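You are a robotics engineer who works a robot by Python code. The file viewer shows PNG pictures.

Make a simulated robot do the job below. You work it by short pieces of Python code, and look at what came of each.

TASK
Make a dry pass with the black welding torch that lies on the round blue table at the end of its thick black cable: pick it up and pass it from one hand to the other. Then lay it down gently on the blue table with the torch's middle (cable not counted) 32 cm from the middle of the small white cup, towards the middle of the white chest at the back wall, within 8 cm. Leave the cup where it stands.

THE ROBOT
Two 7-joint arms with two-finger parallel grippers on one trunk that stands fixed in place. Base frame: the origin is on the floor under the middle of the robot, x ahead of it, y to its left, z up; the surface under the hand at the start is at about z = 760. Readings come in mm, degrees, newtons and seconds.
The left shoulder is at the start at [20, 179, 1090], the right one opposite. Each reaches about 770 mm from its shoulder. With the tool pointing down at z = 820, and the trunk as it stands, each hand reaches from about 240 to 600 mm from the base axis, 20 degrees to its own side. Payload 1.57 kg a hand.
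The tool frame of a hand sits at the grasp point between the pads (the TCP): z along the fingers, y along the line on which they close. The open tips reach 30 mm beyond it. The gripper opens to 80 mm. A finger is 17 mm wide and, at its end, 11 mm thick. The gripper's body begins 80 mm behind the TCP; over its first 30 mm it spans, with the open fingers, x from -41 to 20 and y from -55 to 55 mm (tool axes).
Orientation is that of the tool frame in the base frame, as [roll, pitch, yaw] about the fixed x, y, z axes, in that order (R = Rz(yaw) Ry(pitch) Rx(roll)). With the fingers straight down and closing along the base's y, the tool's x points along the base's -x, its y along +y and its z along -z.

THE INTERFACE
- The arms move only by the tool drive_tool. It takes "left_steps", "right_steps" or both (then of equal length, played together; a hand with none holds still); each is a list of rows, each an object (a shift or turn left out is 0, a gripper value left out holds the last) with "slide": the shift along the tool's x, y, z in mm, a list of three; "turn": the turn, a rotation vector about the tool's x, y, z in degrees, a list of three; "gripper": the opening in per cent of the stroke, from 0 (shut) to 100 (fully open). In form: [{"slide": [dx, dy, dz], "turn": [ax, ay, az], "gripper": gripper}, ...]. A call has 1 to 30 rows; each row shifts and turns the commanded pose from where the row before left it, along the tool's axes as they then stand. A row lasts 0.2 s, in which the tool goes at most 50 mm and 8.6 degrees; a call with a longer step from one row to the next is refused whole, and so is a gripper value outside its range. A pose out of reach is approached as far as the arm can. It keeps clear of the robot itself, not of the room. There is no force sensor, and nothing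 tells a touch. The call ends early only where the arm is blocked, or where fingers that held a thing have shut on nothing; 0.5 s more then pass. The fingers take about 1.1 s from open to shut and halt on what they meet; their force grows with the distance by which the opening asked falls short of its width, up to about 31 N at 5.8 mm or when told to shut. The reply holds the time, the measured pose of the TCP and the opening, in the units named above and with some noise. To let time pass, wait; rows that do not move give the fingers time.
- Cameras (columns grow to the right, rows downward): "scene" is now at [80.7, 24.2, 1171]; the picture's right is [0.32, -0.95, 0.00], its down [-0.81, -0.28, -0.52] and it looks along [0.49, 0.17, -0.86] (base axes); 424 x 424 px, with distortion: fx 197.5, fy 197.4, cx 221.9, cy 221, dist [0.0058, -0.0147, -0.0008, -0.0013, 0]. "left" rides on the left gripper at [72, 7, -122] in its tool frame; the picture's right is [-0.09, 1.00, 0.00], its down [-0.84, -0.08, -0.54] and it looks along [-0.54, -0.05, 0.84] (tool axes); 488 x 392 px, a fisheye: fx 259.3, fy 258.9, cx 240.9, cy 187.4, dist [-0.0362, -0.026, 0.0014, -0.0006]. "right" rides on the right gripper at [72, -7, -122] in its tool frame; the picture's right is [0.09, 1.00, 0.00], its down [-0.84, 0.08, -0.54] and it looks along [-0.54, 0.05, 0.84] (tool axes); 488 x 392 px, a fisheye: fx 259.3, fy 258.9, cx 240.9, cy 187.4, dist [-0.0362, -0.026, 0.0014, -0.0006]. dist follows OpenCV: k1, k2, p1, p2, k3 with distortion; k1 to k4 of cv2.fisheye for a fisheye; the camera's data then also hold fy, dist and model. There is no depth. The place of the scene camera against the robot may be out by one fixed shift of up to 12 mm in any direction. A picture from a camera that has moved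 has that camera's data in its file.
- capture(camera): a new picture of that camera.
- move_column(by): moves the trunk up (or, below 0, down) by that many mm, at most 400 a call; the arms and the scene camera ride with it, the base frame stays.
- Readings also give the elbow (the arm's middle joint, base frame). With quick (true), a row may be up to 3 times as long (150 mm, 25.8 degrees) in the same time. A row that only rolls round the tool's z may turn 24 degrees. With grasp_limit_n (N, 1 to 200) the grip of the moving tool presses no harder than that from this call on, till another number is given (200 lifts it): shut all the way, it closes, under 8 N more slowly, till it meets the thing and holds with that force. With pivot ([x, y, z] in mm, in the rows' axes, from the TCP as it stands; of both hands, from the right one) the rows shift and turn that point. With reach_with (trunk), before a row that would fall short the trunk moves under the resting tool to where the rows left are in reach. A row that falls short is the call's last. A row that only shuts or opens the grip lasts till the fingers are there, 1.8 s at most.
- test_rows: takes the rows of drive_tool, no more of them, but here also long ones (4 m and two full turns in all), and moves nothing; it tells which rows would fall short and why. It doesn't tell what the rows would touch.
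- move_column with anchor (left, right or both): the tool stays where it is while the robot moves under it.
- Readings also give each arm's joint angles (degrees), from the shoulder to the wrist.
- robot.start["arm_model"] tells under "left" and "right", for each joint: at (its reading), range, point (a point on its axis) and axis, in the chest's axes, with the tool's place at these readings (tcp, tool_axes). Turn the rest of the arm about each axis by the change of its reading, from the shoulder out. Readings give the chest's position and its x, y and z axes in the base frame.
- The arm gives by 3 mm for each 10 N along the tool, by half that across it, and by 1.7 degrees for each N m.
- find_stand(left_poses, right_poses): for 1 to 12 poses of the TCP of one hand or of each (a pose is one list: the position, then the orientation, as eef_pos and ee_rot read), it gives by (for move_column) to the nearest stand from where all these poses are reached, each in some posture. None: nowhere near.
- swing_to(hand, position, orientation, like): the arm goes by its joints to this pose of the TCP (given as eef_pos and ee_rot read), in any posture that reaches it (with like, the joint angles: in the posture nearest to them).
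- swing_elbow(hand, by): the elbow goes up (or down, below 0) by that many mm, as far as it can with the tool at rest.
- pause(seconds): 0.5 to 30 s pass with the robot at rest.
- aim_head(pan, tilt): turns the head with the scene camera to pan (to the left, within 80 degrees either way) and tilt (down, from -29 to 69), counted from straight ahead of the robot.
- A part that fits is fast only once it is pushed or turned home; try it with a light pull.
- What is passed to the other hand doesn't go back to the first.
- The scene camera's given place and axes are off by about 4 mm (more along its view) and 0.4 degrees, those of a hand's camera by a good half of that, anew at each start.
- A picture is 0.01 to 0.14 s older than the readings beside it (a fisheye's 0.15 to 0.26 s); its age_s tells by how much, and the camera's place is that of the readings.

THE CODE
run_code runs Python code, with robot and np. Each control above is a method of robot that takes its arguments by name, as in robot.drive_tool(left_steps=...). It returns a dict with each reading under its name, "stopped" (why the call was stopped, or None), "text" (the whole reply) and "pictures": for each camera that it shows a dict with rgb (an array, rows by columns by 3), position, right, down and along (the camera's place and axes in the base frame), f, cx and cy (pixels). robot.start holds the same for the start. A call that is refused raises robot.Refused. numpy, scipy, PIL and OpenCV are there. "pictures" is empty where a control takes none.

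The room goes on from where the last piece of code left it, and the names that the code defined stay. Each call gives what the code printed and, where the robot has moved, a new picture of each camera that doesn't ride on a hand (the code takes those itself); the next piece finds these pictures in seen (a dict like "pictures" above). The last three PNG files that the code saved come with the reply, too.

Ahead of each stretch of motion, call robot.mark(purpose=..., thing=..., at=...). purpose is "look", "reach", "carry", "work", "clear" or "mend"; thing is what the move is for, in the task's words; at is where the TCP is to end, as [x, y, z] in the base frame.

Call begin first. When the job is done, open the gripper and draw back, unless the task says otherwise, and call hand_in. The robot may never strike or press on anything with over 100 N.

Request:
begin()

```text
The code runs in /workdir/runs/start0.
t: 0.0
left_eef_pos: [288.9, 441.0, 980.9]
left_ee_rot: [-180.0, 0.0, -180.0]
left_finger_gap: 80.1
left_joint angles: [21.6, 105.0, -14.2, 104.4, 105.6, -94.1, 10.3]
left_elbow: [18.7, 461.8, 1164.5]
right_eef_pos: [394.0, 74.3, 978.7]
right_ee_rot: [180.0, 0.0, 180.0]
right_finger_gap: 80.0
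right_joint angles: [89.0, 2.7, -68.8, 81.3, 85.6, -110.8, 77.6]
right_elbow: [312.9, -165.3, 1094.1]
trunk travel left (down, up): [-143.0, 427.0]
chest position: [-0.4, 0.8, 1091.3]
chest axes: [[1.0, 0.0, 0.0], [0.0, 1.0, 0.0], [0.0, 0.0, 1.0]]
head pan, tilt: [18.8, 58.9]
at 0 s; pictures: scene
```

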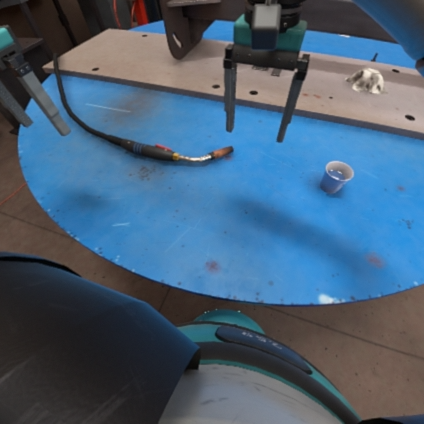

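```python
import cv2, json
from PIL import Image
print({k:v for k,v in robot.start.items() if k not in('pictures','text')})
def save(p,name,s=2):
    im=Image.fromarray(p['rgb']); im=im.resize((im.width*s,im.height*s),Image.LANCZOS); im.save(name)
P0={}
for c in ['scene','left','right']:
    r=robot.capture(camera=c); p=r['pictures'][c]; P0[c]=p
    print({k:v for k,v in p.items() if k!='rgb'})
    save(p,c+'0.png',3 if c=='scene' else 2)
```

```text
{'stopped': None, 't': 0.0, 'left_eef_pos': [288.9, 441.0, 980.9], 'left_ee_rot': [-180.0, 0.0, -180.0], 'left_finger_gap': 80.1, 'left_joint angles': [21.6, 105.0, -14.2, 104.4, 105.6, -94.1, 10.3], 'left_elbow': [18.7, 461.8, 1164.5], 'right_eef_pos': [394.0, 74.3, 978.7], 'right_ee_rot': [180.0, 0.0, 180.0], 'right_finger_gap': 80.0, 'right_joint angles': [89.0, 2.7, -68.8, 81.3, 85.6, -110.8, 77.6], 'right_elbow': [312.9, -165.3, 1094.1], 'trunk travel left (down, up)': [-143.0, 427.0], 'chest position': [-0.4, 0.8, 1091.3], 'chest axes': [[1.0, 0.0, 0.0], [0.0, 1.0, 0.0], [0.0, 0.0, 1.0]], 'head pan, tilt': [18.8, 58.9], 'arm_model': {'left': {'at': [21.56, 105.04, -14.19, 104.39, 105.56, -94.12, 10.29], 'range': [[-66.0, 170.0], [-23.0, 147.0], [-147.0, 147.0], [2.0, 144.0], [-164.0, 164.0], [-115.0, 115.0], [-172.0, 172.0]], 'point': [[20.0, 113.2, 0.0], [20.0, 179.2, 0.0], [11.7, 263.6, 21.1], [20.2, 462.2, 74.1], [109.0, 473.8, 87.9], [288.3, 441.2, 101.0], [288.3, 441.2, 46.0]], 'axis': [[0.0, -1.0, 0.0], [0.93, 0.0, 0.3674], [0.0953, -0.9657, -0.2413], [0.116, 0.2516, -0.9609], [-0.9813, 0.1784, -0.0718], [-0.1789, -0.9839, 0.0], [0.0, 0.0, 1.0]], 'slides': [False, False, False, False, False, False, False], 'tcp': [288.3, 441.2, -109.0], 'tool_axes': [[-1.0, 0.0003, 0.0], [0.0003, 1.0, 0.0], [0.0, 0.0, -1.0]]}, 'right':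 {'at': [88.99, 2.7, -68.77, 81.29, 85.58, -110.76, 77.58], 'range': [[-66.0, 170.0], [-23.0, 147.0], [-147.0, 147.0], [2.0, 144.0], [-164.0, 164.0], [-115.0, 115.0], [-172.0, 172.0]], 'point': [[20.0, -113.2, 0.0], [20.0, -179.2, 0.0], [107.2, -183.3, -1.5], [312.3, -166.6, 5.1], [357.3, -93.3, 33.5], [394.0, 73.6, 98.3], [394.0, 73.6, 43.3]], 'axis': [[0.0, -1.0, 0.0], [-0.0177, 0.0, -0.9998], [0.9987, -0.0471, -0.0177], [-0.0006, -0.3618, 0.9323], [0.2011, 0.9132, 0.3545], [0.9766, -0.215, -0.0001], [-0.0001, 0.0001, -1.0]], 'slides': [False, False, False, False, False, False, False], 'tcp': [394.0, 73.6, -111.7], 'tool_axes': [[-1.0, 0.0, 0.0001], [0.0, 1.0, 0.0001], [-0.0001, 0.0001, -1.0]]}}}
{'position': array([  80.7,   24.2, 1171. ]), 'right': array([ 0.3229, -0.9464,  0.    ]), 'down': array([-0.8107, -0.2766, -0.5159]), 'along': array([ 0.4883,  0.1666, -0.8566]), 'f': 197.5, 'cx': 221.9, 'cy': 221.0, 'fy': 197.4, 'dist': array([ 0.0058, -0.0147, -0.0008, -0.0013,  0.    ]), 'model': 'radial', 'age_s': 0.024}
{'position': array([ 215.9,  447.7, 1103.4]), 'right': array([0.0914, 0.9958, 0.0019]), 'down': array([ 0.8369, -0.0778,  0.5419]), 'along': array([ 0.5398, -0.0479, -0.8405]), 'f': 259.3, 'cx': 240.9, 'cy': 187.4, 'fy': 258.9, 'dist': array([-0.0362, -0.026 ,  0.0014, -0.0006]), 'model': 'fisheye', 'age_s': 0.225}
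{'position': array([ 322.3,   66.1, 1100.3]), 'right': array([-0.0921,  0.9957,  0.0019]), 'down': array([0.8364, 0.0763, 0.5428]), 'along': array([ 0.5402,  0.0516, -0.8399]), 'f': 259.3, 'cx': 240.9, 'cy': 187.4, 'fy': 258.9, 'dist': array([-0.0362, -0.026 ,  0.0014, -0.0006]), 'model': 'fisheye', 'age_s': 0.248}
at 0 s; pictures: scene0.png, left0.png, right0.png
```

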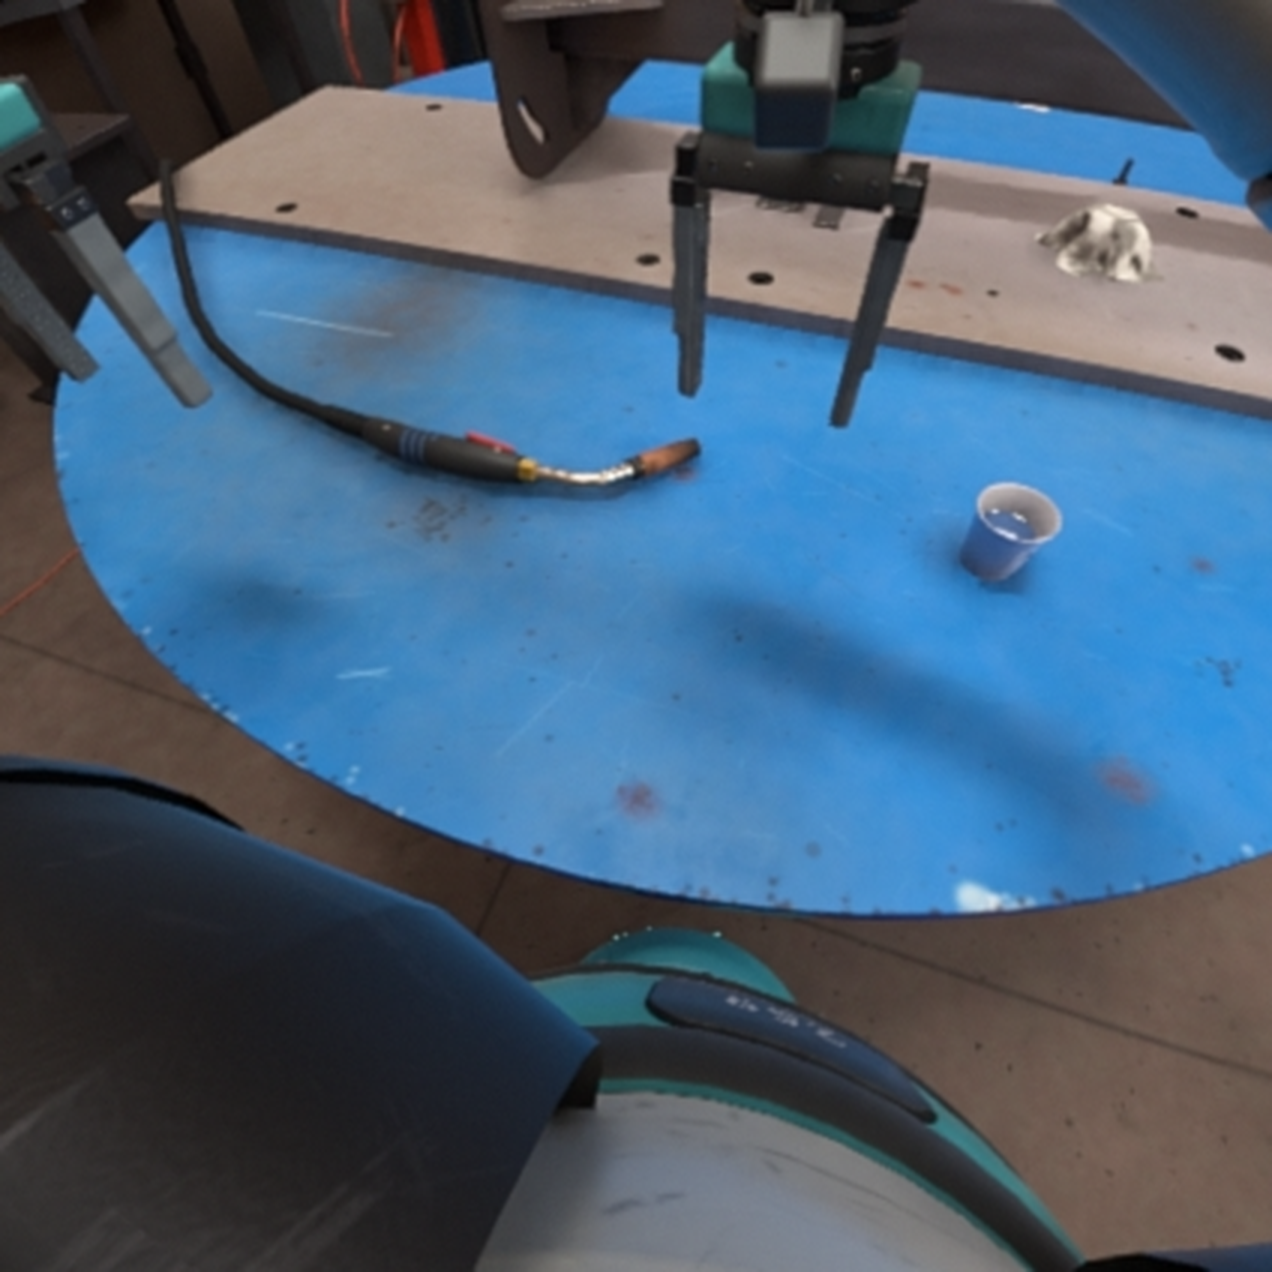

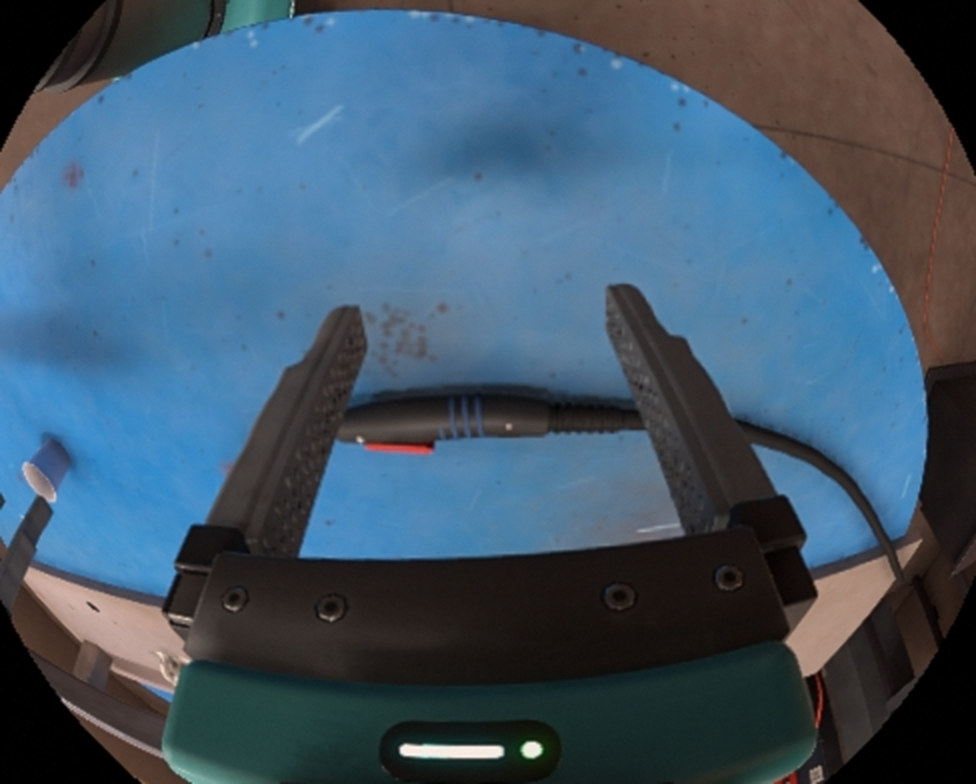

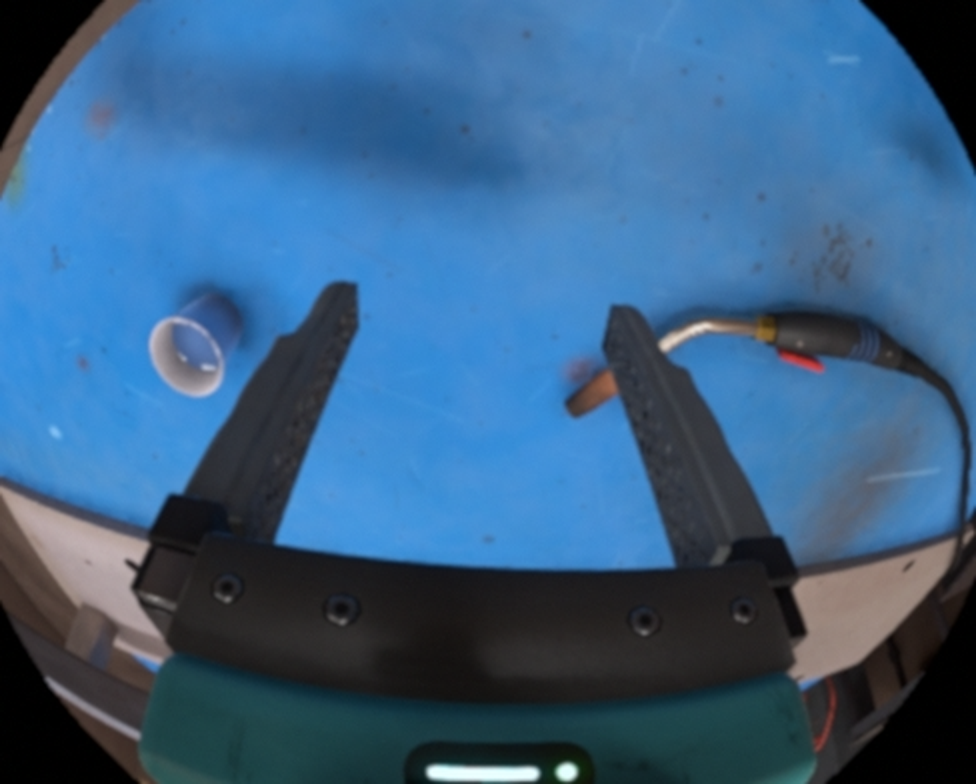

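```python
def ray(p,u,v):
    K=np.array([[p['f'],0,p['cx']],[0,p.get('fy',p['f']),p['cy']],[0,0,1]],float)
    pt=np.array([[[u,v]]],float)
    if p.get('model')=='fisheye': n=cv2.fisheye.undistortPoints(pt,K,np.array(p['dist'],float))[0,0]
    else: n=cv2.undistortPoints(pt,K,np.array(p['dist'],float))[0,0]
    d=n[0]*np.array(p['right'])+n[1]*np.array(p['down'])+np.array(p['along'])
    return np.array(p['position'],float),d/np.linalg.norm(d)
def hit(p,u,v,z):
    o,d=ray(p,u,v); return o+d*(z-o[2])/d[2]
def proj(p,X):
    X=np.atleast_2d(np.array(X,float))-p['position']
    c=np.stack([X@p['right'],X@p['down'],X@p['along']],1)
    K=np.array([[p['f'],0,p['cx']],[0,p.get('fy',p['f']),p['cy']],[0,0,1]],float)
    if p.get('model')=='fisheye':
        r=np.hypot(c[:,0],c[:,1]);th=np.arctan2(r,c[:,2]);k=p['dist']
        td=th*(1+k[0]*th**2+k[1]*th**4+k[2]*th**6+k[3]*th**8)
        return np.stack([K[0,0]*td*c[:,0]/r+K[0,2],K[1,1]*td*c[:,1]/r+K[1,2]],1)
    return cv2.projectPoints(c,np.zeros(3),np.zeros(3),K,np.array(p['dist'],float))[0][:,0]
def tri(*obs):
    A=np.zeros((3,3));b=np.zeros(3);R=[]
    for p,u,v in obs:
        o,d=ray(p,u,v);M=np.eye(3)-np.outer(d,d);A+=M;b+=M@o;R.append((o,d,M))
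    X=np.linalg.solve(A,b)
    return X.round(1),[round(float(np.linalg.norm(M@(X-o))),1) for o,d,M in R]
S,L,Rr=P0['scene'],P0['left'],P0['right']
def s3(u,v): return (S,(u+.5)/3-.5,(v+.5)/3-.5)
def l2(u,v): return (L,(u+.5)/2-.5,(v+.5)/2-.5)
def r2(u,v): return (Rr,(u+.5)/2-.5,(v+.5)/2-.5)
print('tip',tri(s3(698,447),r2(570,408)))
print('brass',tri(s3(528,469),r2(766,328)))
print('rings',tri(s3(412,445),r2(866,342),l2(463,416)))
print('rust spot',tri(s3(636,798),l2(73,176)))
print('rust spot2',tri(s3(1124,780),r2(101,116)))
print('cup rim',tri(s3(1018,512),r2(187,356),l2(40,480)))
print('trig',tri(s3(468,436),r2(823,369),l2(433,449)))
def crop(p,box,name,s=6):
    im=Image.fromarray(p['rgb']).crop(box); im.resize((im.width*s,im.height*s),Image.BICUBIC).save(name)
crop(S,(90,120,250,180),'a.png',8)
crop(L,(150,170,350,250),'b.png',6)
robot.mark(purpose='look',thing='white chest at the back wall',at=[394,74,979])
r=robot.aim_head(pan=18.8,tilt=12)
print(r['text'])
p=robot.capture(camera='scene')['pictures']['scene']; H1=p; save(p,'h1.png',3)
```

```text
tip (array([554.3, 155. , 777. ]), [2.2, 2.2])
brass (array([458.4, 292.2, 790.7]), [2.6, 2.6])
rings (array([453.8, 412.3, 790.3]), [2.2, 3.3, 1.3])
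rust spot (array([201.5,  90. , 755.7]), [2.1, 2.1])
rust spot2 (array([ 323.6, -236.1,  766.5]), [2.2, 2.2])
cup rim (array([ 509.5, -133. ,  815. ]), [5.0, 0.8, 4.2])
trig (array([494.5, 381. , 778.2]), [4.1, 3.9, 0.9])
t: 1.6
left_eef_pos: [288.9, 441.0, 980.9]
left_ee_rot: [-180.0, 0.0, -180.0]
left_finger_gap: 80.1
left_joint angles: [21.6, 105.0, -14.2, 104.4, 105.6, -94.1, 10.3]
left_elbow: [18.7, 461.8, 1164.5]
right_eef_pos: [394.0, 74.3, 978.8]
right_ee_rot: [180.0, 0.0, 180.0]
right_finger_gap: 80.0
right_joint angles: [89.0, 2.7, -68.8, 81.3, 85.6, -110.8, 77.6]
right_elbow: [312.9, -165.3, 1094.1]
trunk travel left (down, up): [-143.0, 427.0]
chest position: [-0.4, 0.8, 1091.3]
chest axes: [[1.0, 0.0, 0.0], [0.0, 1.0, 0.0], [0.0, 0.0, 1.0]]
head pan, tilt: [18.8, 12.1]
at 2 s; pictures: scene, a.png, b.png, h1.png
```

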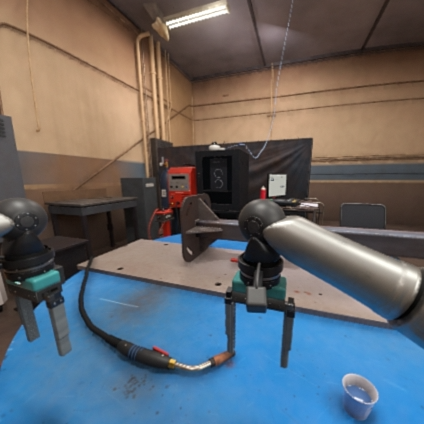

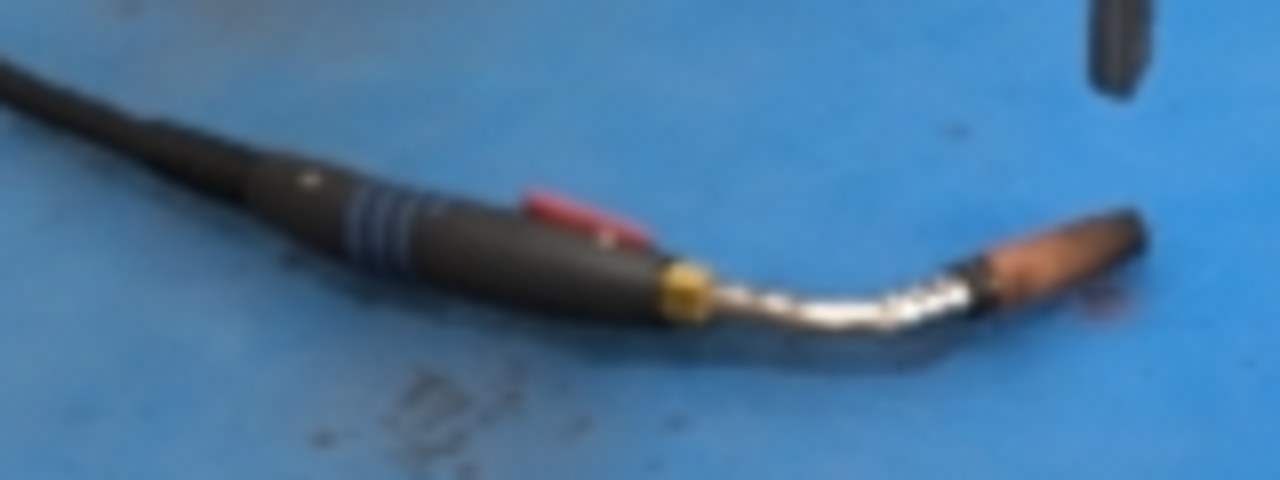

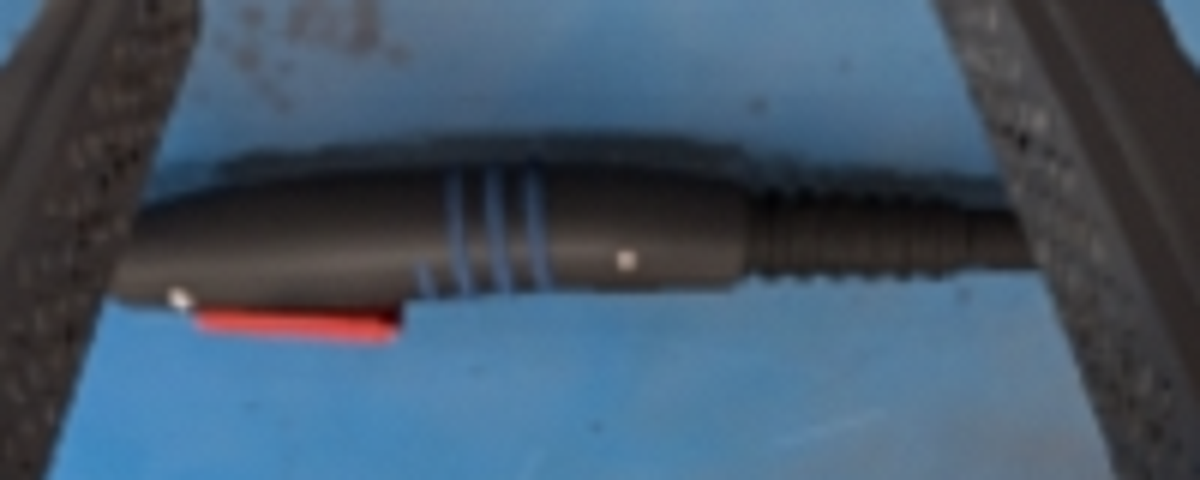

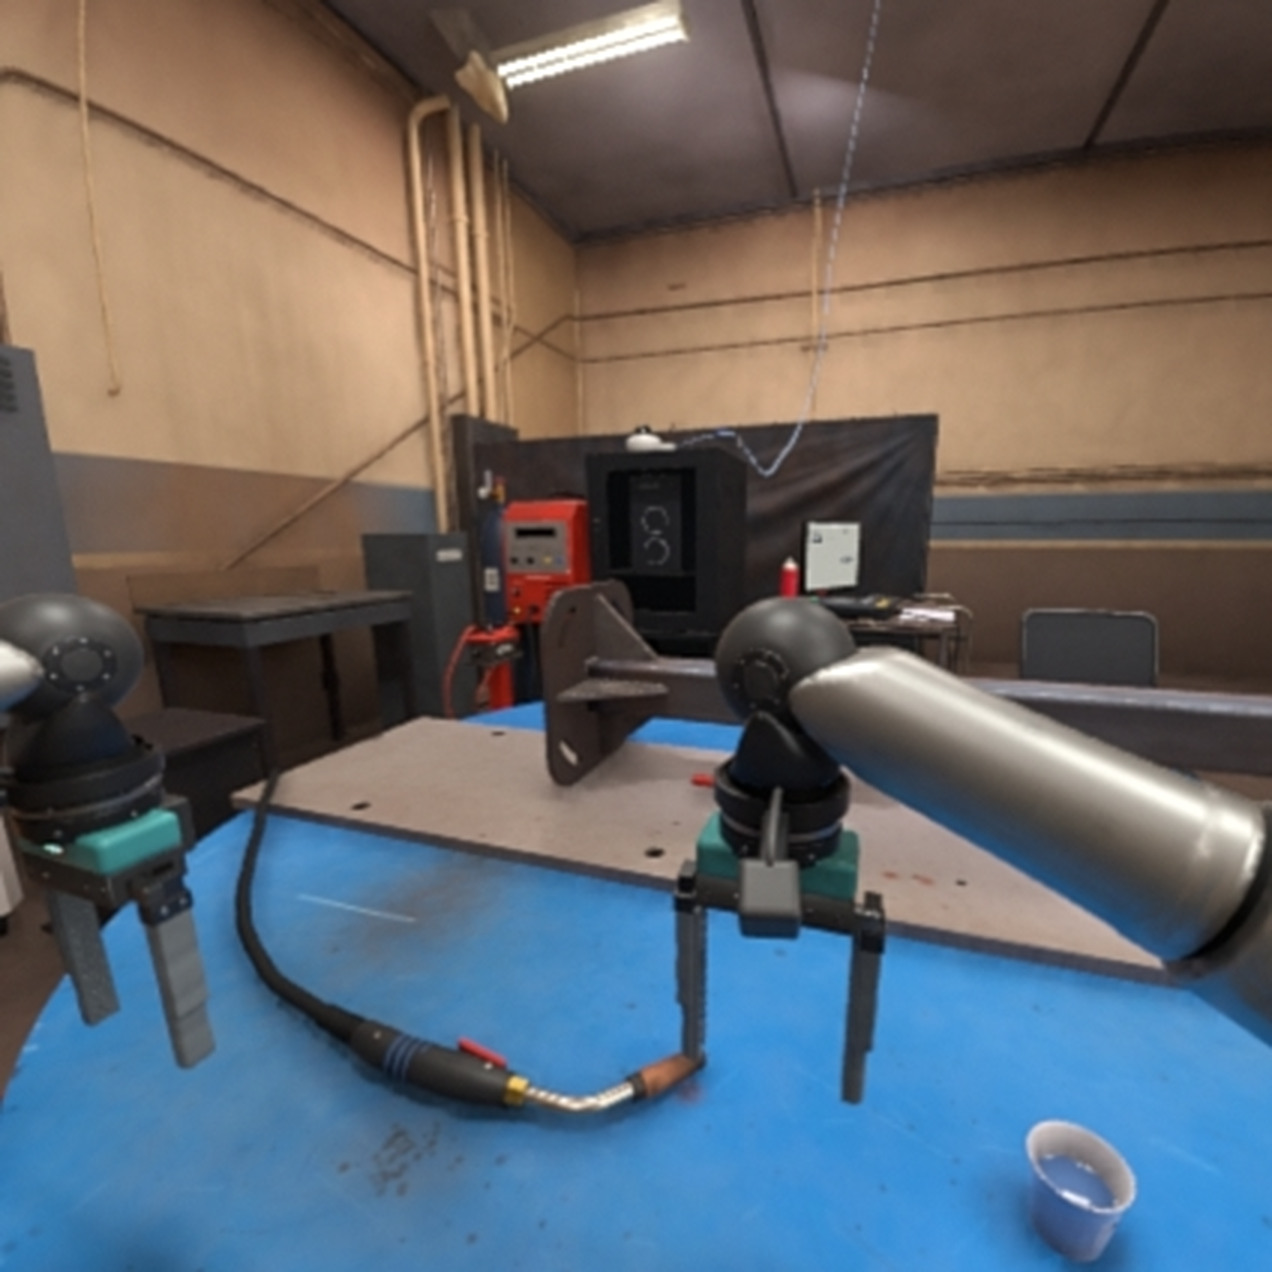

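```python
r=robot.aim_head(pan=78,tilt=12)
p=robot.capture(camera='scene')['pictures']['scene']; H2=p; save(p,'h2.png',3)
print({k:v for k,v in p.items() if k!='rgb'})
```

```text
{'position': array([  32.3,  103.9, 1249.4]), 'right': array([ 0.9776, -0.2103,  0.    ]), 'down': array([-0.044 , -0.2044, -0.9779]), 'along': array([ 0.2056,  0.956 , -0.2091]), 'f': 197.5, 'cx': 221.9, 'cy': 221.0, 'fy': 197.4, 'dist': array([ 0.0058, -0.0147, -0.0008, -0.0013,  0.    ]), 'model': 'radial', 'age_s': 0.043}
at 3 s; pictures: scene, h2.png
```

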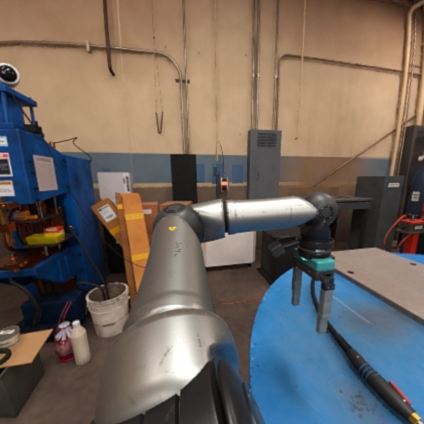

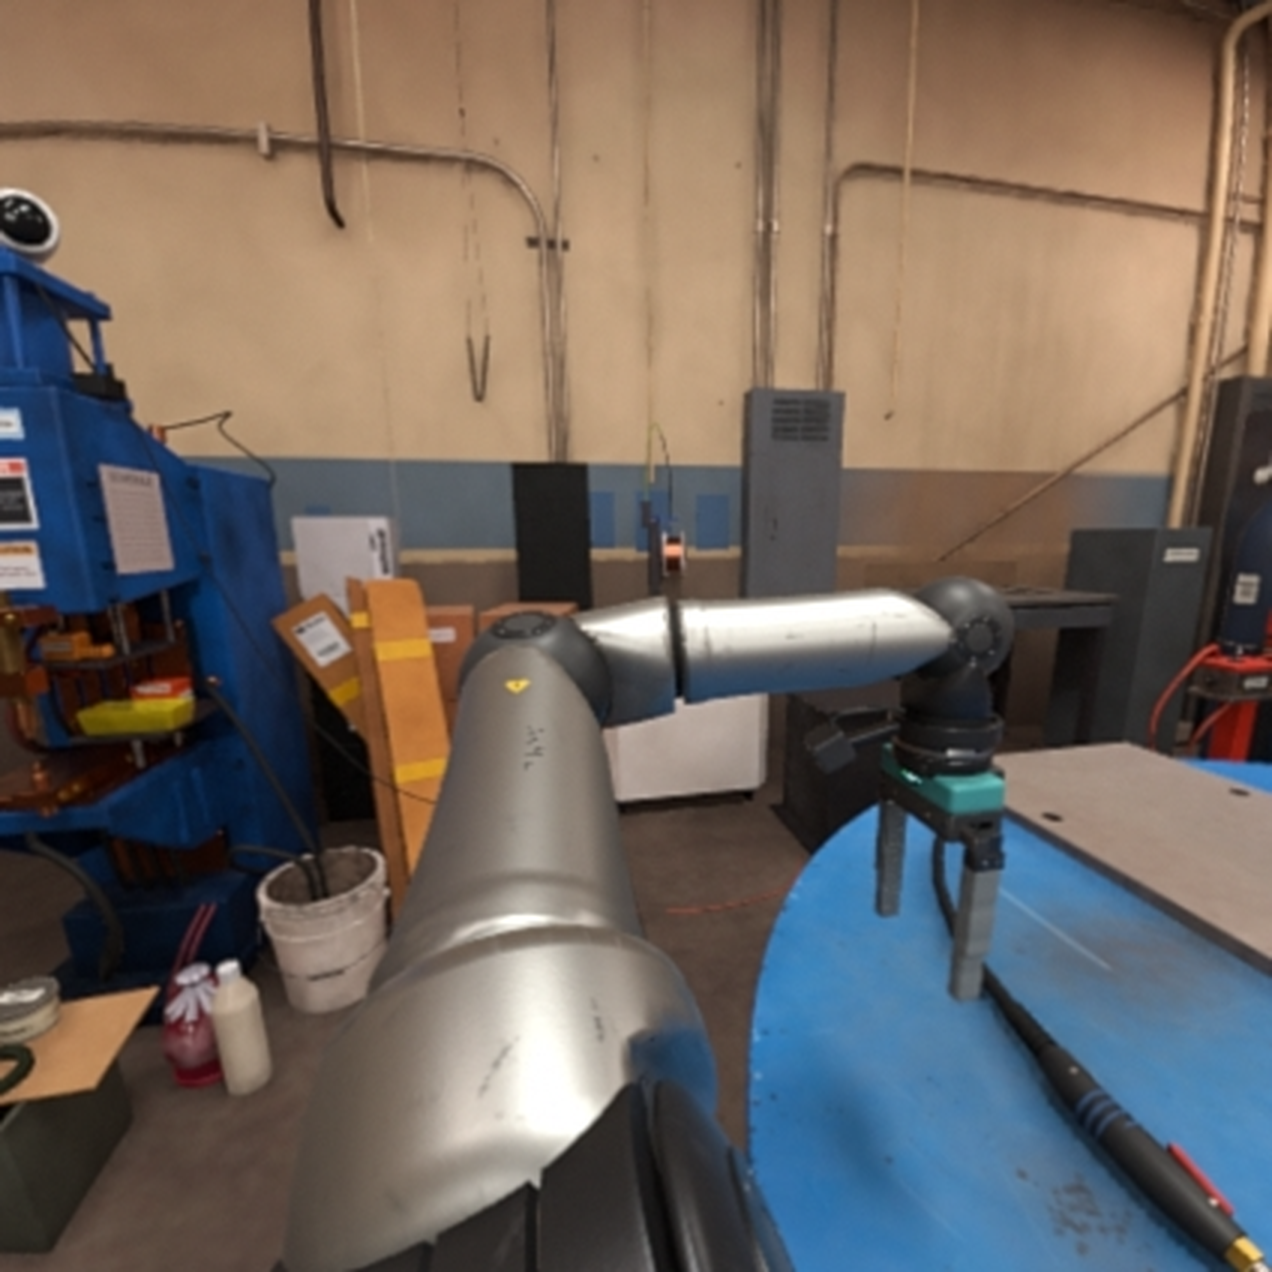

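```python
def q3(p,u,v): return (p,(u+.5)/3-.5,(v+.5)/3-.5)
for uv in [(750,800),(620,812)]: print('chest floor',hit(*q3(H2,*uv),0))
print({k:v for k,v in H1.items() if k!='rgb'})
print('tip',tri(s3(698,447),r2(570,408),q3(H1,698,1060)))
print('brass',tri(s3(528,469),r2(766,328),q3(H1,516,1091),q3(H2,1245,1255)))
print('screw rear',tri((S,90+310/8-.5,120+179/8-.5),(L,150+626/6-.5,170+260/6-.5),q3(H1,377,1035),q3(H2,1073,1069)))
print('screw front',tri((S,90+606/8-.5,120+238/8-.5),(L,150+180/6-.5,170+298/6-.5),q3(H1,487,1066),r2(800,342)))
print('hole',tri(s3(286,208),q3(H1,361,805),q3(H2,1052,817),r2(909,567)))
print('scratch end',tri(s3(391,335),q3(H1,414,919),q3(H2,1110,969),r2(868,480)))
print('cable end',tri(s3(165,163),q3(H1,276,768),l2(905,590)))
print('cup rim',tri(s3(1018,512),r2(187,356),l2(40,480),q3(H1,1081,1166)))
print('cup base', hit(*s3(988,560),762),hit(*r2(213,320),762))
for uv in [(365,428),(325,413),(280,395),(240,368),(205,330),(187,285),(175,230),(167,190)]: print(uv,hit(*s3(*uv),775).round())
for uv in [(550,417),(620,418),(740,428),(800,452),(850,485),(880,535),(900,575)]: print(uv,hit(*l2(*uv),775).round())
for uv in [(130,218),(400,263),(700,318),(1270,418)]: print('plate',hit(*s3(*uv),762).round())
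crop(H1,(60,230,160,360),'a.png',8)
crop(H2,(170,180,330,300),'b.png',7)
crop(L,(380,190,488,340),'c.png',7)
```

```text
chest floor [ 991.55550421 2636.6514553     0.        ]
chest floor [ 356.41061484 2642.48257407    0.        ]
{'position': array([ 110.5,   34.3, 1249.4]), 'right': array([ 0.3229, -0.9464,  0.    ]), 'down': array([-0.1977, -0.0675, -0.9779]), 'along': array([ 0.9255,  0.3158, -0.2089]), 'f': 197.5, 'cx': 221.9, 'cy': 221.0, 'fy': 197.4, 'dist': array([ 0.0058, -0.0147, -0.0008, -0.0013,  0.    ]), 'model': 'radial', 'age_s': 0.047}
tip (array([554. , 154.8, 777. ]), [2.1, 2.3, 0.5])
brass (array([457.3, 289. , 794.9]), [3.6, 2.6, 2.9, 2.7])
screw rear (array([466.8, 445.3, 792.8]), [2.1, 2.7, 2.4, 4.2])
screw front (array([466.4, 326.2, 796.1]), [1.2, 2.6, 4.8, 4.2])
hole (array([831.7, 838.7, 801.2]), [7.8, 5.2, 3.6, 4.5])
scratch end (array([637.3, 557.1, 775. ]), [5.6, 4.2, 2.9, 3.0])
cable end (array([ 898.5, 1117.8,  813.4]), [11.7, 8.7, 19.1])
cup rim (array([ 511.6, -135. ,  814.6]), [4.0, 2.5, 5.3, 4.2])
cup base [ 510.99873403 -135.3736453   762.        ] [ 506.59357641 -134.79080962  762.        ]
(365, 428) [474. 484. 775.]
(325, 413) [481. 538. 775.]
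(280, 395) [491. 602. 775.]
(240, 368) [518. 677. 775.]
(205, 330) [568. 769. 775.]
(187, 285) [645. 867. 775.]
(175, 230) [764. 997. 775.]
(167, 190) [ 870. 1113.  775.]
(550, 417) [472. 479. 775.]
(620, 418) [479. 538. 775.]
(740, 428) [505. 656. 775.]
(800, 452) [549. 740. 775.]
(850, 485) [621. 848. 775.]
(880, 535) [762. 990. 775.]
(900, 575) [ 947. 1173.  775.]
plate [ 800. 1132.  762.]
plate [800. 652. 762.]
plate [802. 226. 762.]
plate [ 827. -424.  762.]
at 3 s; pictures: a.png, b.png, c.png
```

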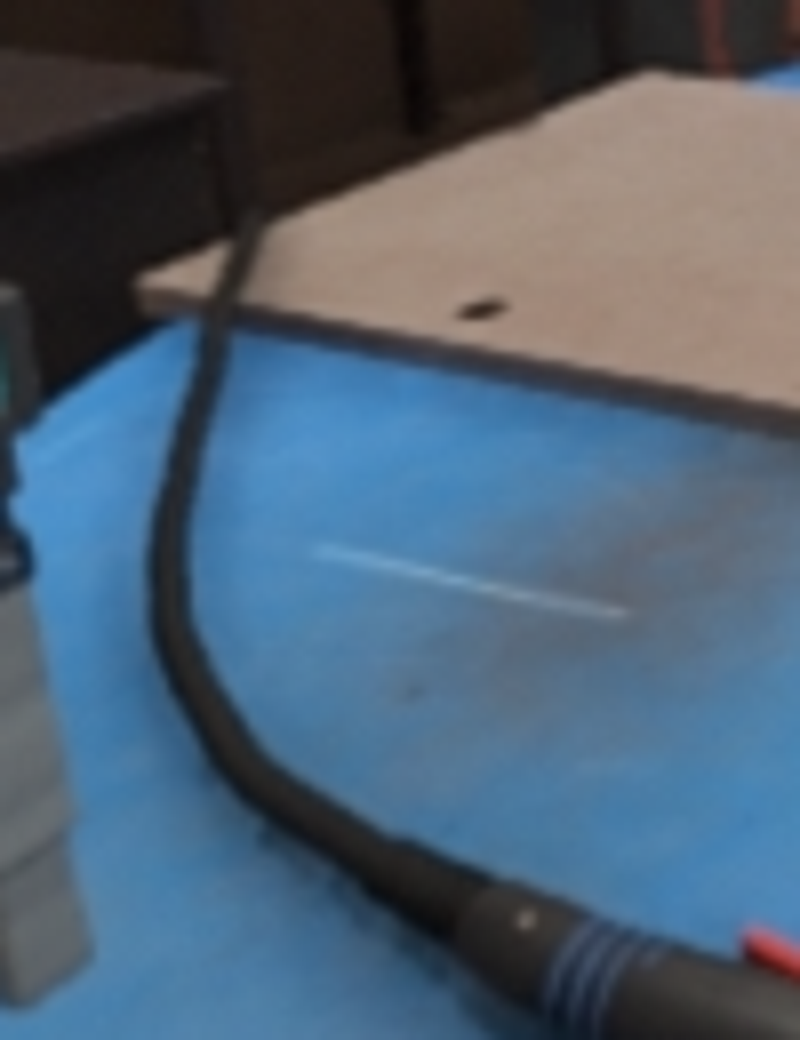

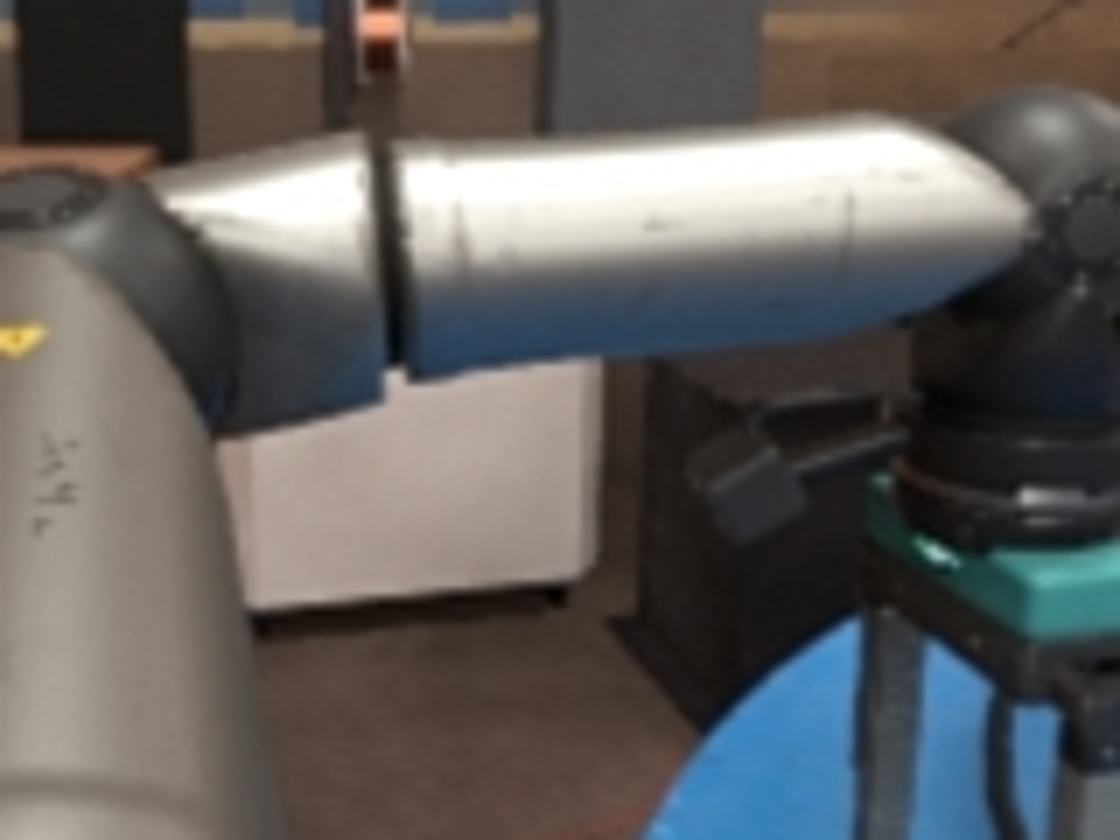

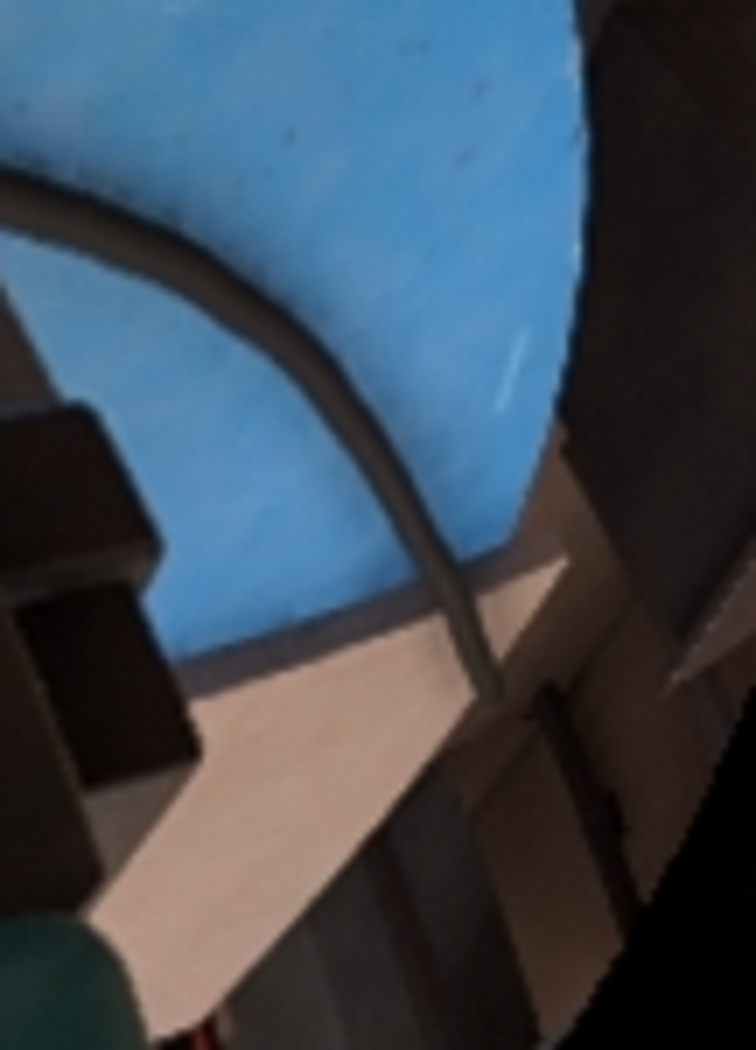

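```python
def ortho(p,z,x0,x1,y0,y1,s=2):
    # image: up = +x, left = +y
    xs=np.arange(x1,x0,-1/s); ys=np.arange(y1,y0,-1/s)
    Y,X=np.meshgrid(ys,xs)
    uv=proj(p,np.stack([X.ravel(),Y.ravel(),np.full(X.size,z)],1)).astype(np.float32)
    return cv2.remap(p['rgb'],uv[:,0].reshape(X.shape),uv[:,1].reshape(X.shape),cv2.INTER_CUBIC)
def grid(im,x0,x1,y0,y1,s=2,st=50):
    im=im.copy()
    for x in range(int(np.ceil(x0/st)*st),x1,st):
        v=int((x1-x)*s); cv2.line(im,(0,v),(im.shape[1],v),(255,255,0),1); cv2.putText(im,str(x),(2,v-2),0,0.4,(255,255,255),1)
    for y in range(int(np.ceil(y0/st)*st),y1,st):
        u=int((y1-y)*s); cv2.line(im,(u,0),(u,im.shape[0]),(255,255,0),1); cv2.putText(im,str(y),(u+2,12),0,0.4,(255,255,255),1)
    return im
B=(400,600,120,620)
Image.fromarray(np.vstack([grid(ortho(p,779,*B),*B) for p in (S,L,Rr)])).save('a.png')
def hp(im):
    g=im.astype(np.float32)[...,2]; return cv2.GaussianBlur(g,(0,0),2)-cv2.GaussianBlur(g,(0,0),8)
B2=(250,410,180,400)
for nm,(a,b) in dict(LR=(L,Rr),SL=(S,L),SR=(S,Rr)).items():
  for z in range(750,776,5):
    A=hp(ortho(a,z,*B2,s=1));Bq=hp(ortho(b,z,*B2,s=1))
    m=cv2.matchTemplate(A[50:],Bq[65:-15,15:-15],cv2.TM_CCOEFF_NORMED);i=np.unravel_index(m.argmax(),m.shape)
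    print(nm,z,np.array(i)-15,m.max().round(2))
B2=(150,450,50,500)
Image.fromarray(np.vstack([grid(ortho(p,760,*B2),*B2) for p in (L,Rr)])).save('b.png')
```

```text
LR 750 [-4 10] 0.89
LR 755 [-3  5] 0.89
LR 760 [-1 -1] 0.89
LR 765 [ 1 -6] 0.89
LR 770 [  2 -12] 0.88
LR 775 [  3 -15] 0.77
SL 750 [-5 -5] 0.87
SL 755 [-4  0] 0.87
SL 760 [-2  6] 0.88
SL 765 [-1 11] 0.88
SL 770 [ 1 15] 0.8
SL 775 [ 3 15] 0.25
SR 750 [-9  5] 0.89
SR 755 [-6  5] 0.89
SR 760 [-3  5] 0.9
SR 765 [0 5] 0.9
SR 770 [3 5] 0.9
SR 775 [6 5] 0.91
at 3 s; pictures: a.png, b.png
```

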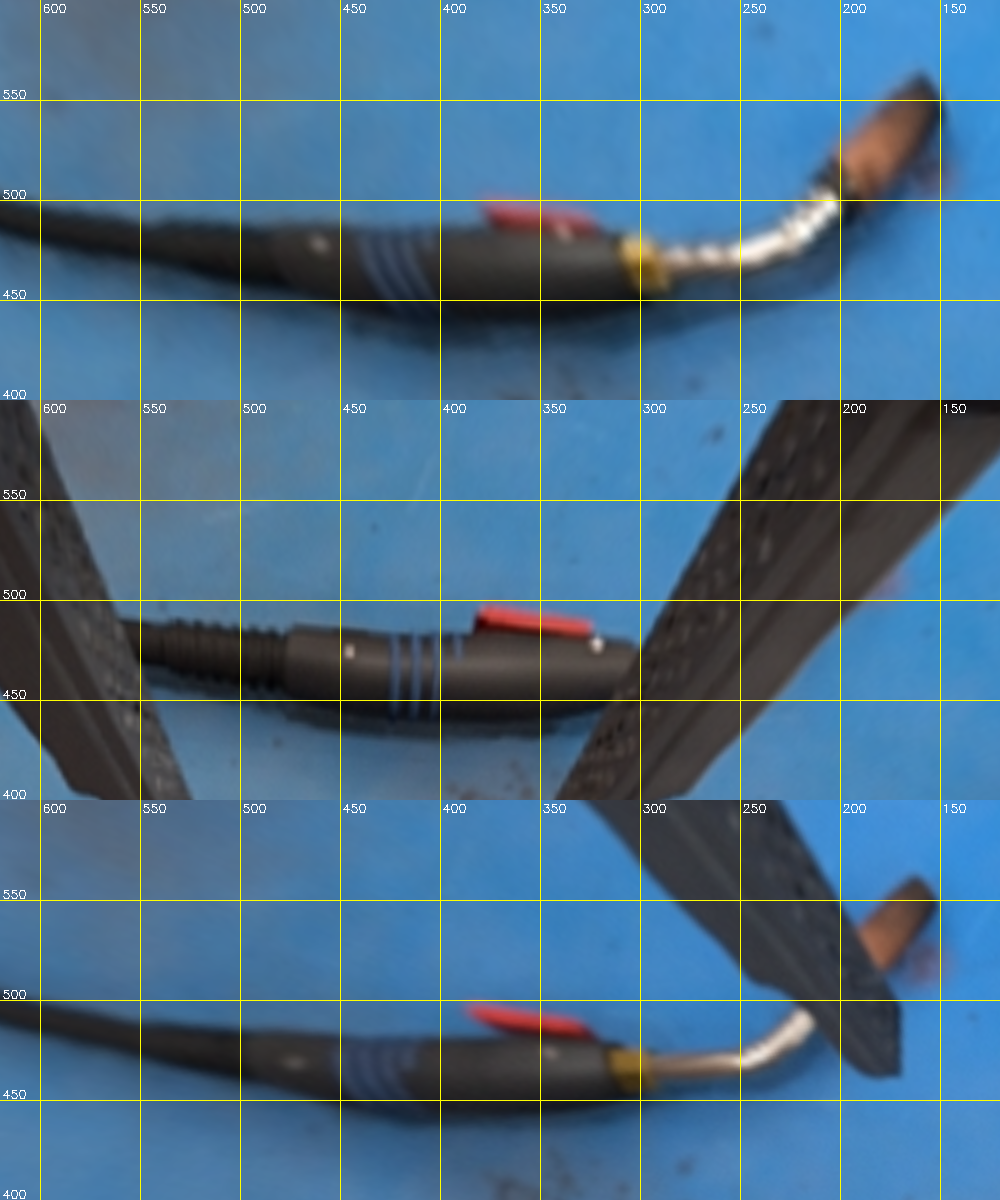

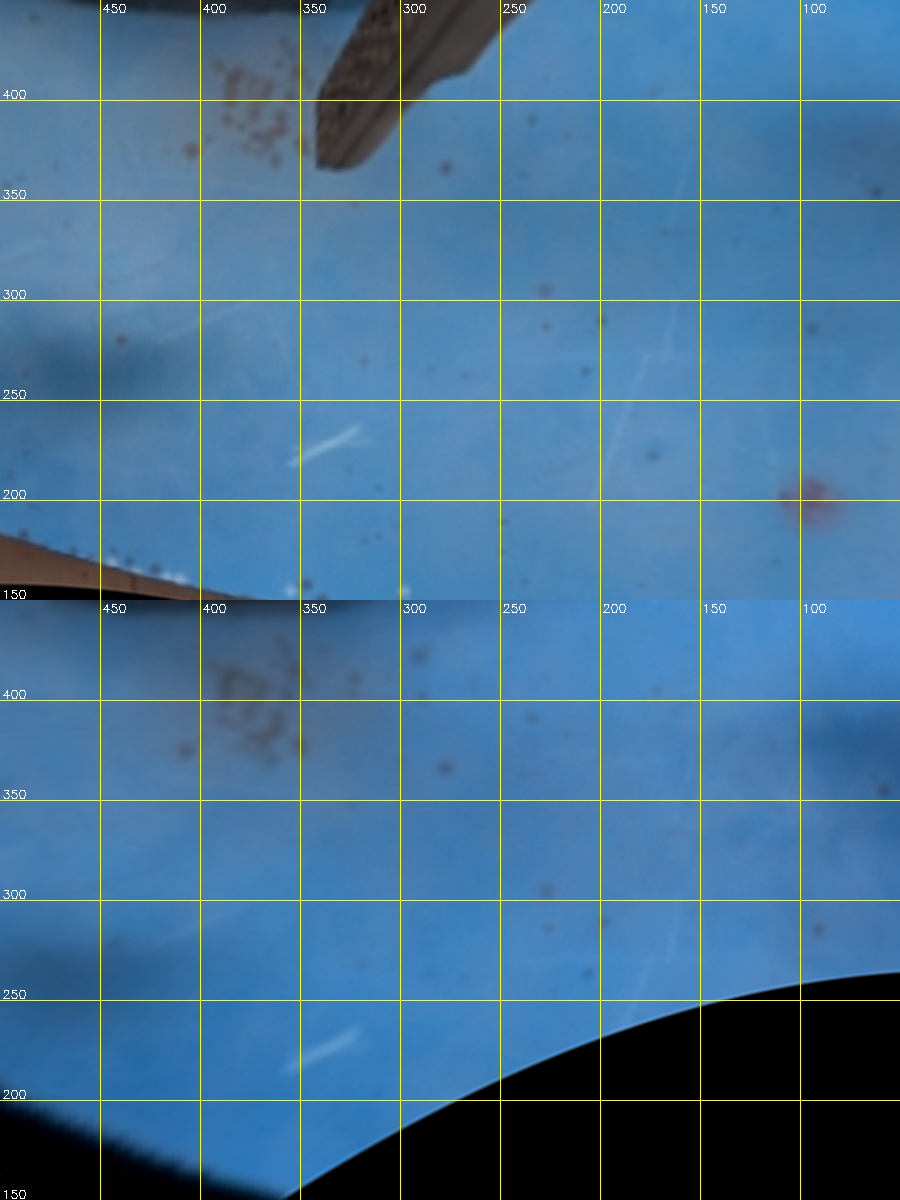

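```python
from scipy.spatial.transform import Rotation as Rot, Slerp
from scipy.interpolate import CubicSpline, PchipInterpolator
def pose(r,h): return np.array(r[h+'_eef_pos'],float),Rot.from_euler('xyz',r[h+'_ee_rot'],degrees=True)
def eul(R): return R.as_euler('xyz',degrees=True).round(1).tolist()
def RL(a,t):  # a: torch axis (nose->rear) from +y toward +x ; t: lean to the rear
    a,t=np.radians([a,t]);u=np.array([np.sin(a),np.cos(a),0]);up=np.array([0,0,1.])
    z=-up*np.cos(t)-u*np.sin(t);x=u*np.cos(t)-up*np.sin(t)
    return Rot.from_matrix(np.stack([x,np.cross(z,x),z],1))
def RR(a,t): return RL(a+180,t)
def tcp(G,R,d): return np.array(G,float)-R.apply([0,0,d])
def torows(ps,Rs,g=None):
    rows=[]
    for i in range(1,len(ps)):
        row=dict(slide=Rs[i-1].inv().apply(ps[i]-ps[i-1]).tolist(),turn=(Rs[i-1].inv()*Rs[i]).as_rotvec(degrees=True).tolist())
        if g is not None: row['gripper']=float(g)
        rows.append(row)
    return rows
def bez(pts,s):
    pts=[np.array(p,float) for p in pts]
    while len(pts)>1: pts=[(1-s)*a+s*b for a,b in zip(pts,pts[1:])]
    return pts[0]
def ease(n,r=0.3):
    t=(np.arange(n)+.5)/n; v=np.minimum(1,np.minimum(t,1-t)/r); v=np.sin(v*np.pi/2)
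    return np.clip(np.r_[0,np.cumsum(v)/v.sum()],0,1)
def path(p0,R0,pts,R1,n,g=None,rs=(0,1)):
    ss=ease(n); sl=Slerp([0,1],Rot.concatenate([R0,R1]))
    return torows([bez([p0]+list(pts),s) for s in ss],[sl(np.clip((s-rs[0])/(rs[1]-rs[0]),0,1)) for s in ss],g)
cur=r
pl,Rl=pose(cur,'left');pr,Rr_=pose(cur,'right')
GL=np.array([467,446,779.]);GR=np.array([463,409,779.])
Rg=RL(5,6)
dl=15;Rz=Rot.from_euler('z',-dl,degrees=True)
GRh=np.array([495,265,880.]);GLh=GRh+Rz.apply(GL-GR)
Rlh=Rz*Rg;Rrh=RR(2+dl,39)
GRf=np.array([516,249,779.])
lp=[pl,tcp(GL,Rg,90),tcp(GL,Rg,16),tcp(GLh,Rlh,16),tcp(GLh,Rlh,16),tcp(GLh,Rlh,100),tcp(GLh,Rlh,100)]
lR=[Rl,Rg,Rg,Rlh,Rlh,Rlh,Rlh]
rp=[pr,pr,pr,tcp(GRh,Rrh,110),tcp(GRh,Rrh,17),tcp(GRh,Rrh,17),tcp(GRf,Rrh,17)]
rR=[Rr_,Rr_,Rr_,Rrh,Rrh,Rrh,Rrh]
print(np.round(lp),np.round(rp))
t=robot.test_rows(left_steps=torows(lp,lR),right_steps=torows(rp,rR));print(t['text'])
print(robot.find_stand(right_poses=[list(tcp([524,257,779],Rrh,17))+eul(Rrh)])['text'])
```

```text
[[289. 441. 981.]
 [468. 455. 869.]
 [467. 448. 795.]
 [509. 301. 896.]
 [509. 301. 896.]
 [512. 310. 979.]
 [512. 310. 979.]] [[394.  74. 979.]
 [394.  74. 979.]
 [394.  74. 979.]
 [475. 199. 965.]
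 [492. 255. 893.]
 [492. 255. 893.]
 [513. 239. 792.]]
every row is in reach
by: None
at 3 s; pictures: scene
```

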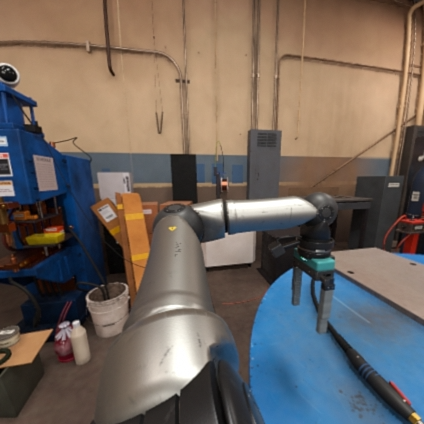

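```python
for G in [(524,257),(532,265),(540,273)]:
    rp2=rp[:-1]+[tcp([*G,779],Rrh,17)]
    print(G,robot.test_rows(left_steps=torows(lp,lR),right_steps=torows(rp2,rR))['text'])
for G in [(516,249),(508,241),(500,233),(490,223)]:
    print(G,robot.find_stand(right_poses=[list(tcp([*G,779],Rrh,17))+eul(Rrh)])['text'])
for dy,tt in [(10,39),(20,39),(37,39),(0,25),(0,10)]:
    R_=RR(17,tt);G=GRh+Rz.apply([0,dy,0])
    print(dy,tt,robot.test_rows(left_steps=torows(lp[:5],lR[:5]),right_steps=torows(rp[:3]+[tcp(G,R_,110),tcp(G,R_,17)],rR[:3]+[R_,R_]))['text'])
```

```text
(524, 257) right hand would fall short: row 6 (row 6: joint 2 at its end (1 is at the shoulder); short by 11.0 mm and 0.0 degrees; the last pose is in reach with the trunk moved by -50.0 mm; with reach_with the robot looks for a place from which the rows are in reach)
(532, 265) right hand would fall short: row 6 (row 6: joint 2 at its end (1 is at the shoulder); short by 32.0 mm and 0.0 degrees; the last pose is in reach with the trunk moved by -100.0 mm; with reach_with the robot looks for a place from which the rows are in reach)
(540, 273) right hand would fall short: row 6 (row 6: joint 2 at its end (1 is at the shoulder); short by 48.0 mm and 0.0 degrees; no clear posture reaches the last pose from here; with reach_with the robot looks for a place from which the rows are in reach)
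(516, 249) by: None
(508, 241) by: -100.0
(500, 233) by: -100.0
(490, 223) by: -100.0
10 39 every row is in reach
20 39 every row is in reach
37 39 right hand would fall short: row 4 (row 4: joint 2 at its end (1 is at the shoulder); short by 6.0 mm and 0.0 degrees; no clear posture reaches the last pose from here; it does with the tool turned by [8.0, -11.0, -7.0] degrees about the base axes; with reach_with the robot looks for a place from which the rows are in reach)
0 25 right hand would fall short: row 4 (row 4: joint 2 at its end (1 is at the shoulder); short by 30.0 mm and 0.0 degrees; no clear posture reaches the last pose from here; it does with the tool turned by [7.0, -12.0, -4.0] degrees about the base axes; with reach_with the robot looks for a place from which the rows are in reach)
0 10 right hand would fall short: row 3, 4 (row 3: joint 2 at its end (1 is at the shoulder); short by 67.0 mm and 24.0 degrees; no clear posture reaches the last pose from here; it does with the tool turned by [14.0, -26.0, -4.0] degrees about the base axes; with reach_with the robot looks for a place from which the rows are in reach)
at 3 s; pictures: scene
```

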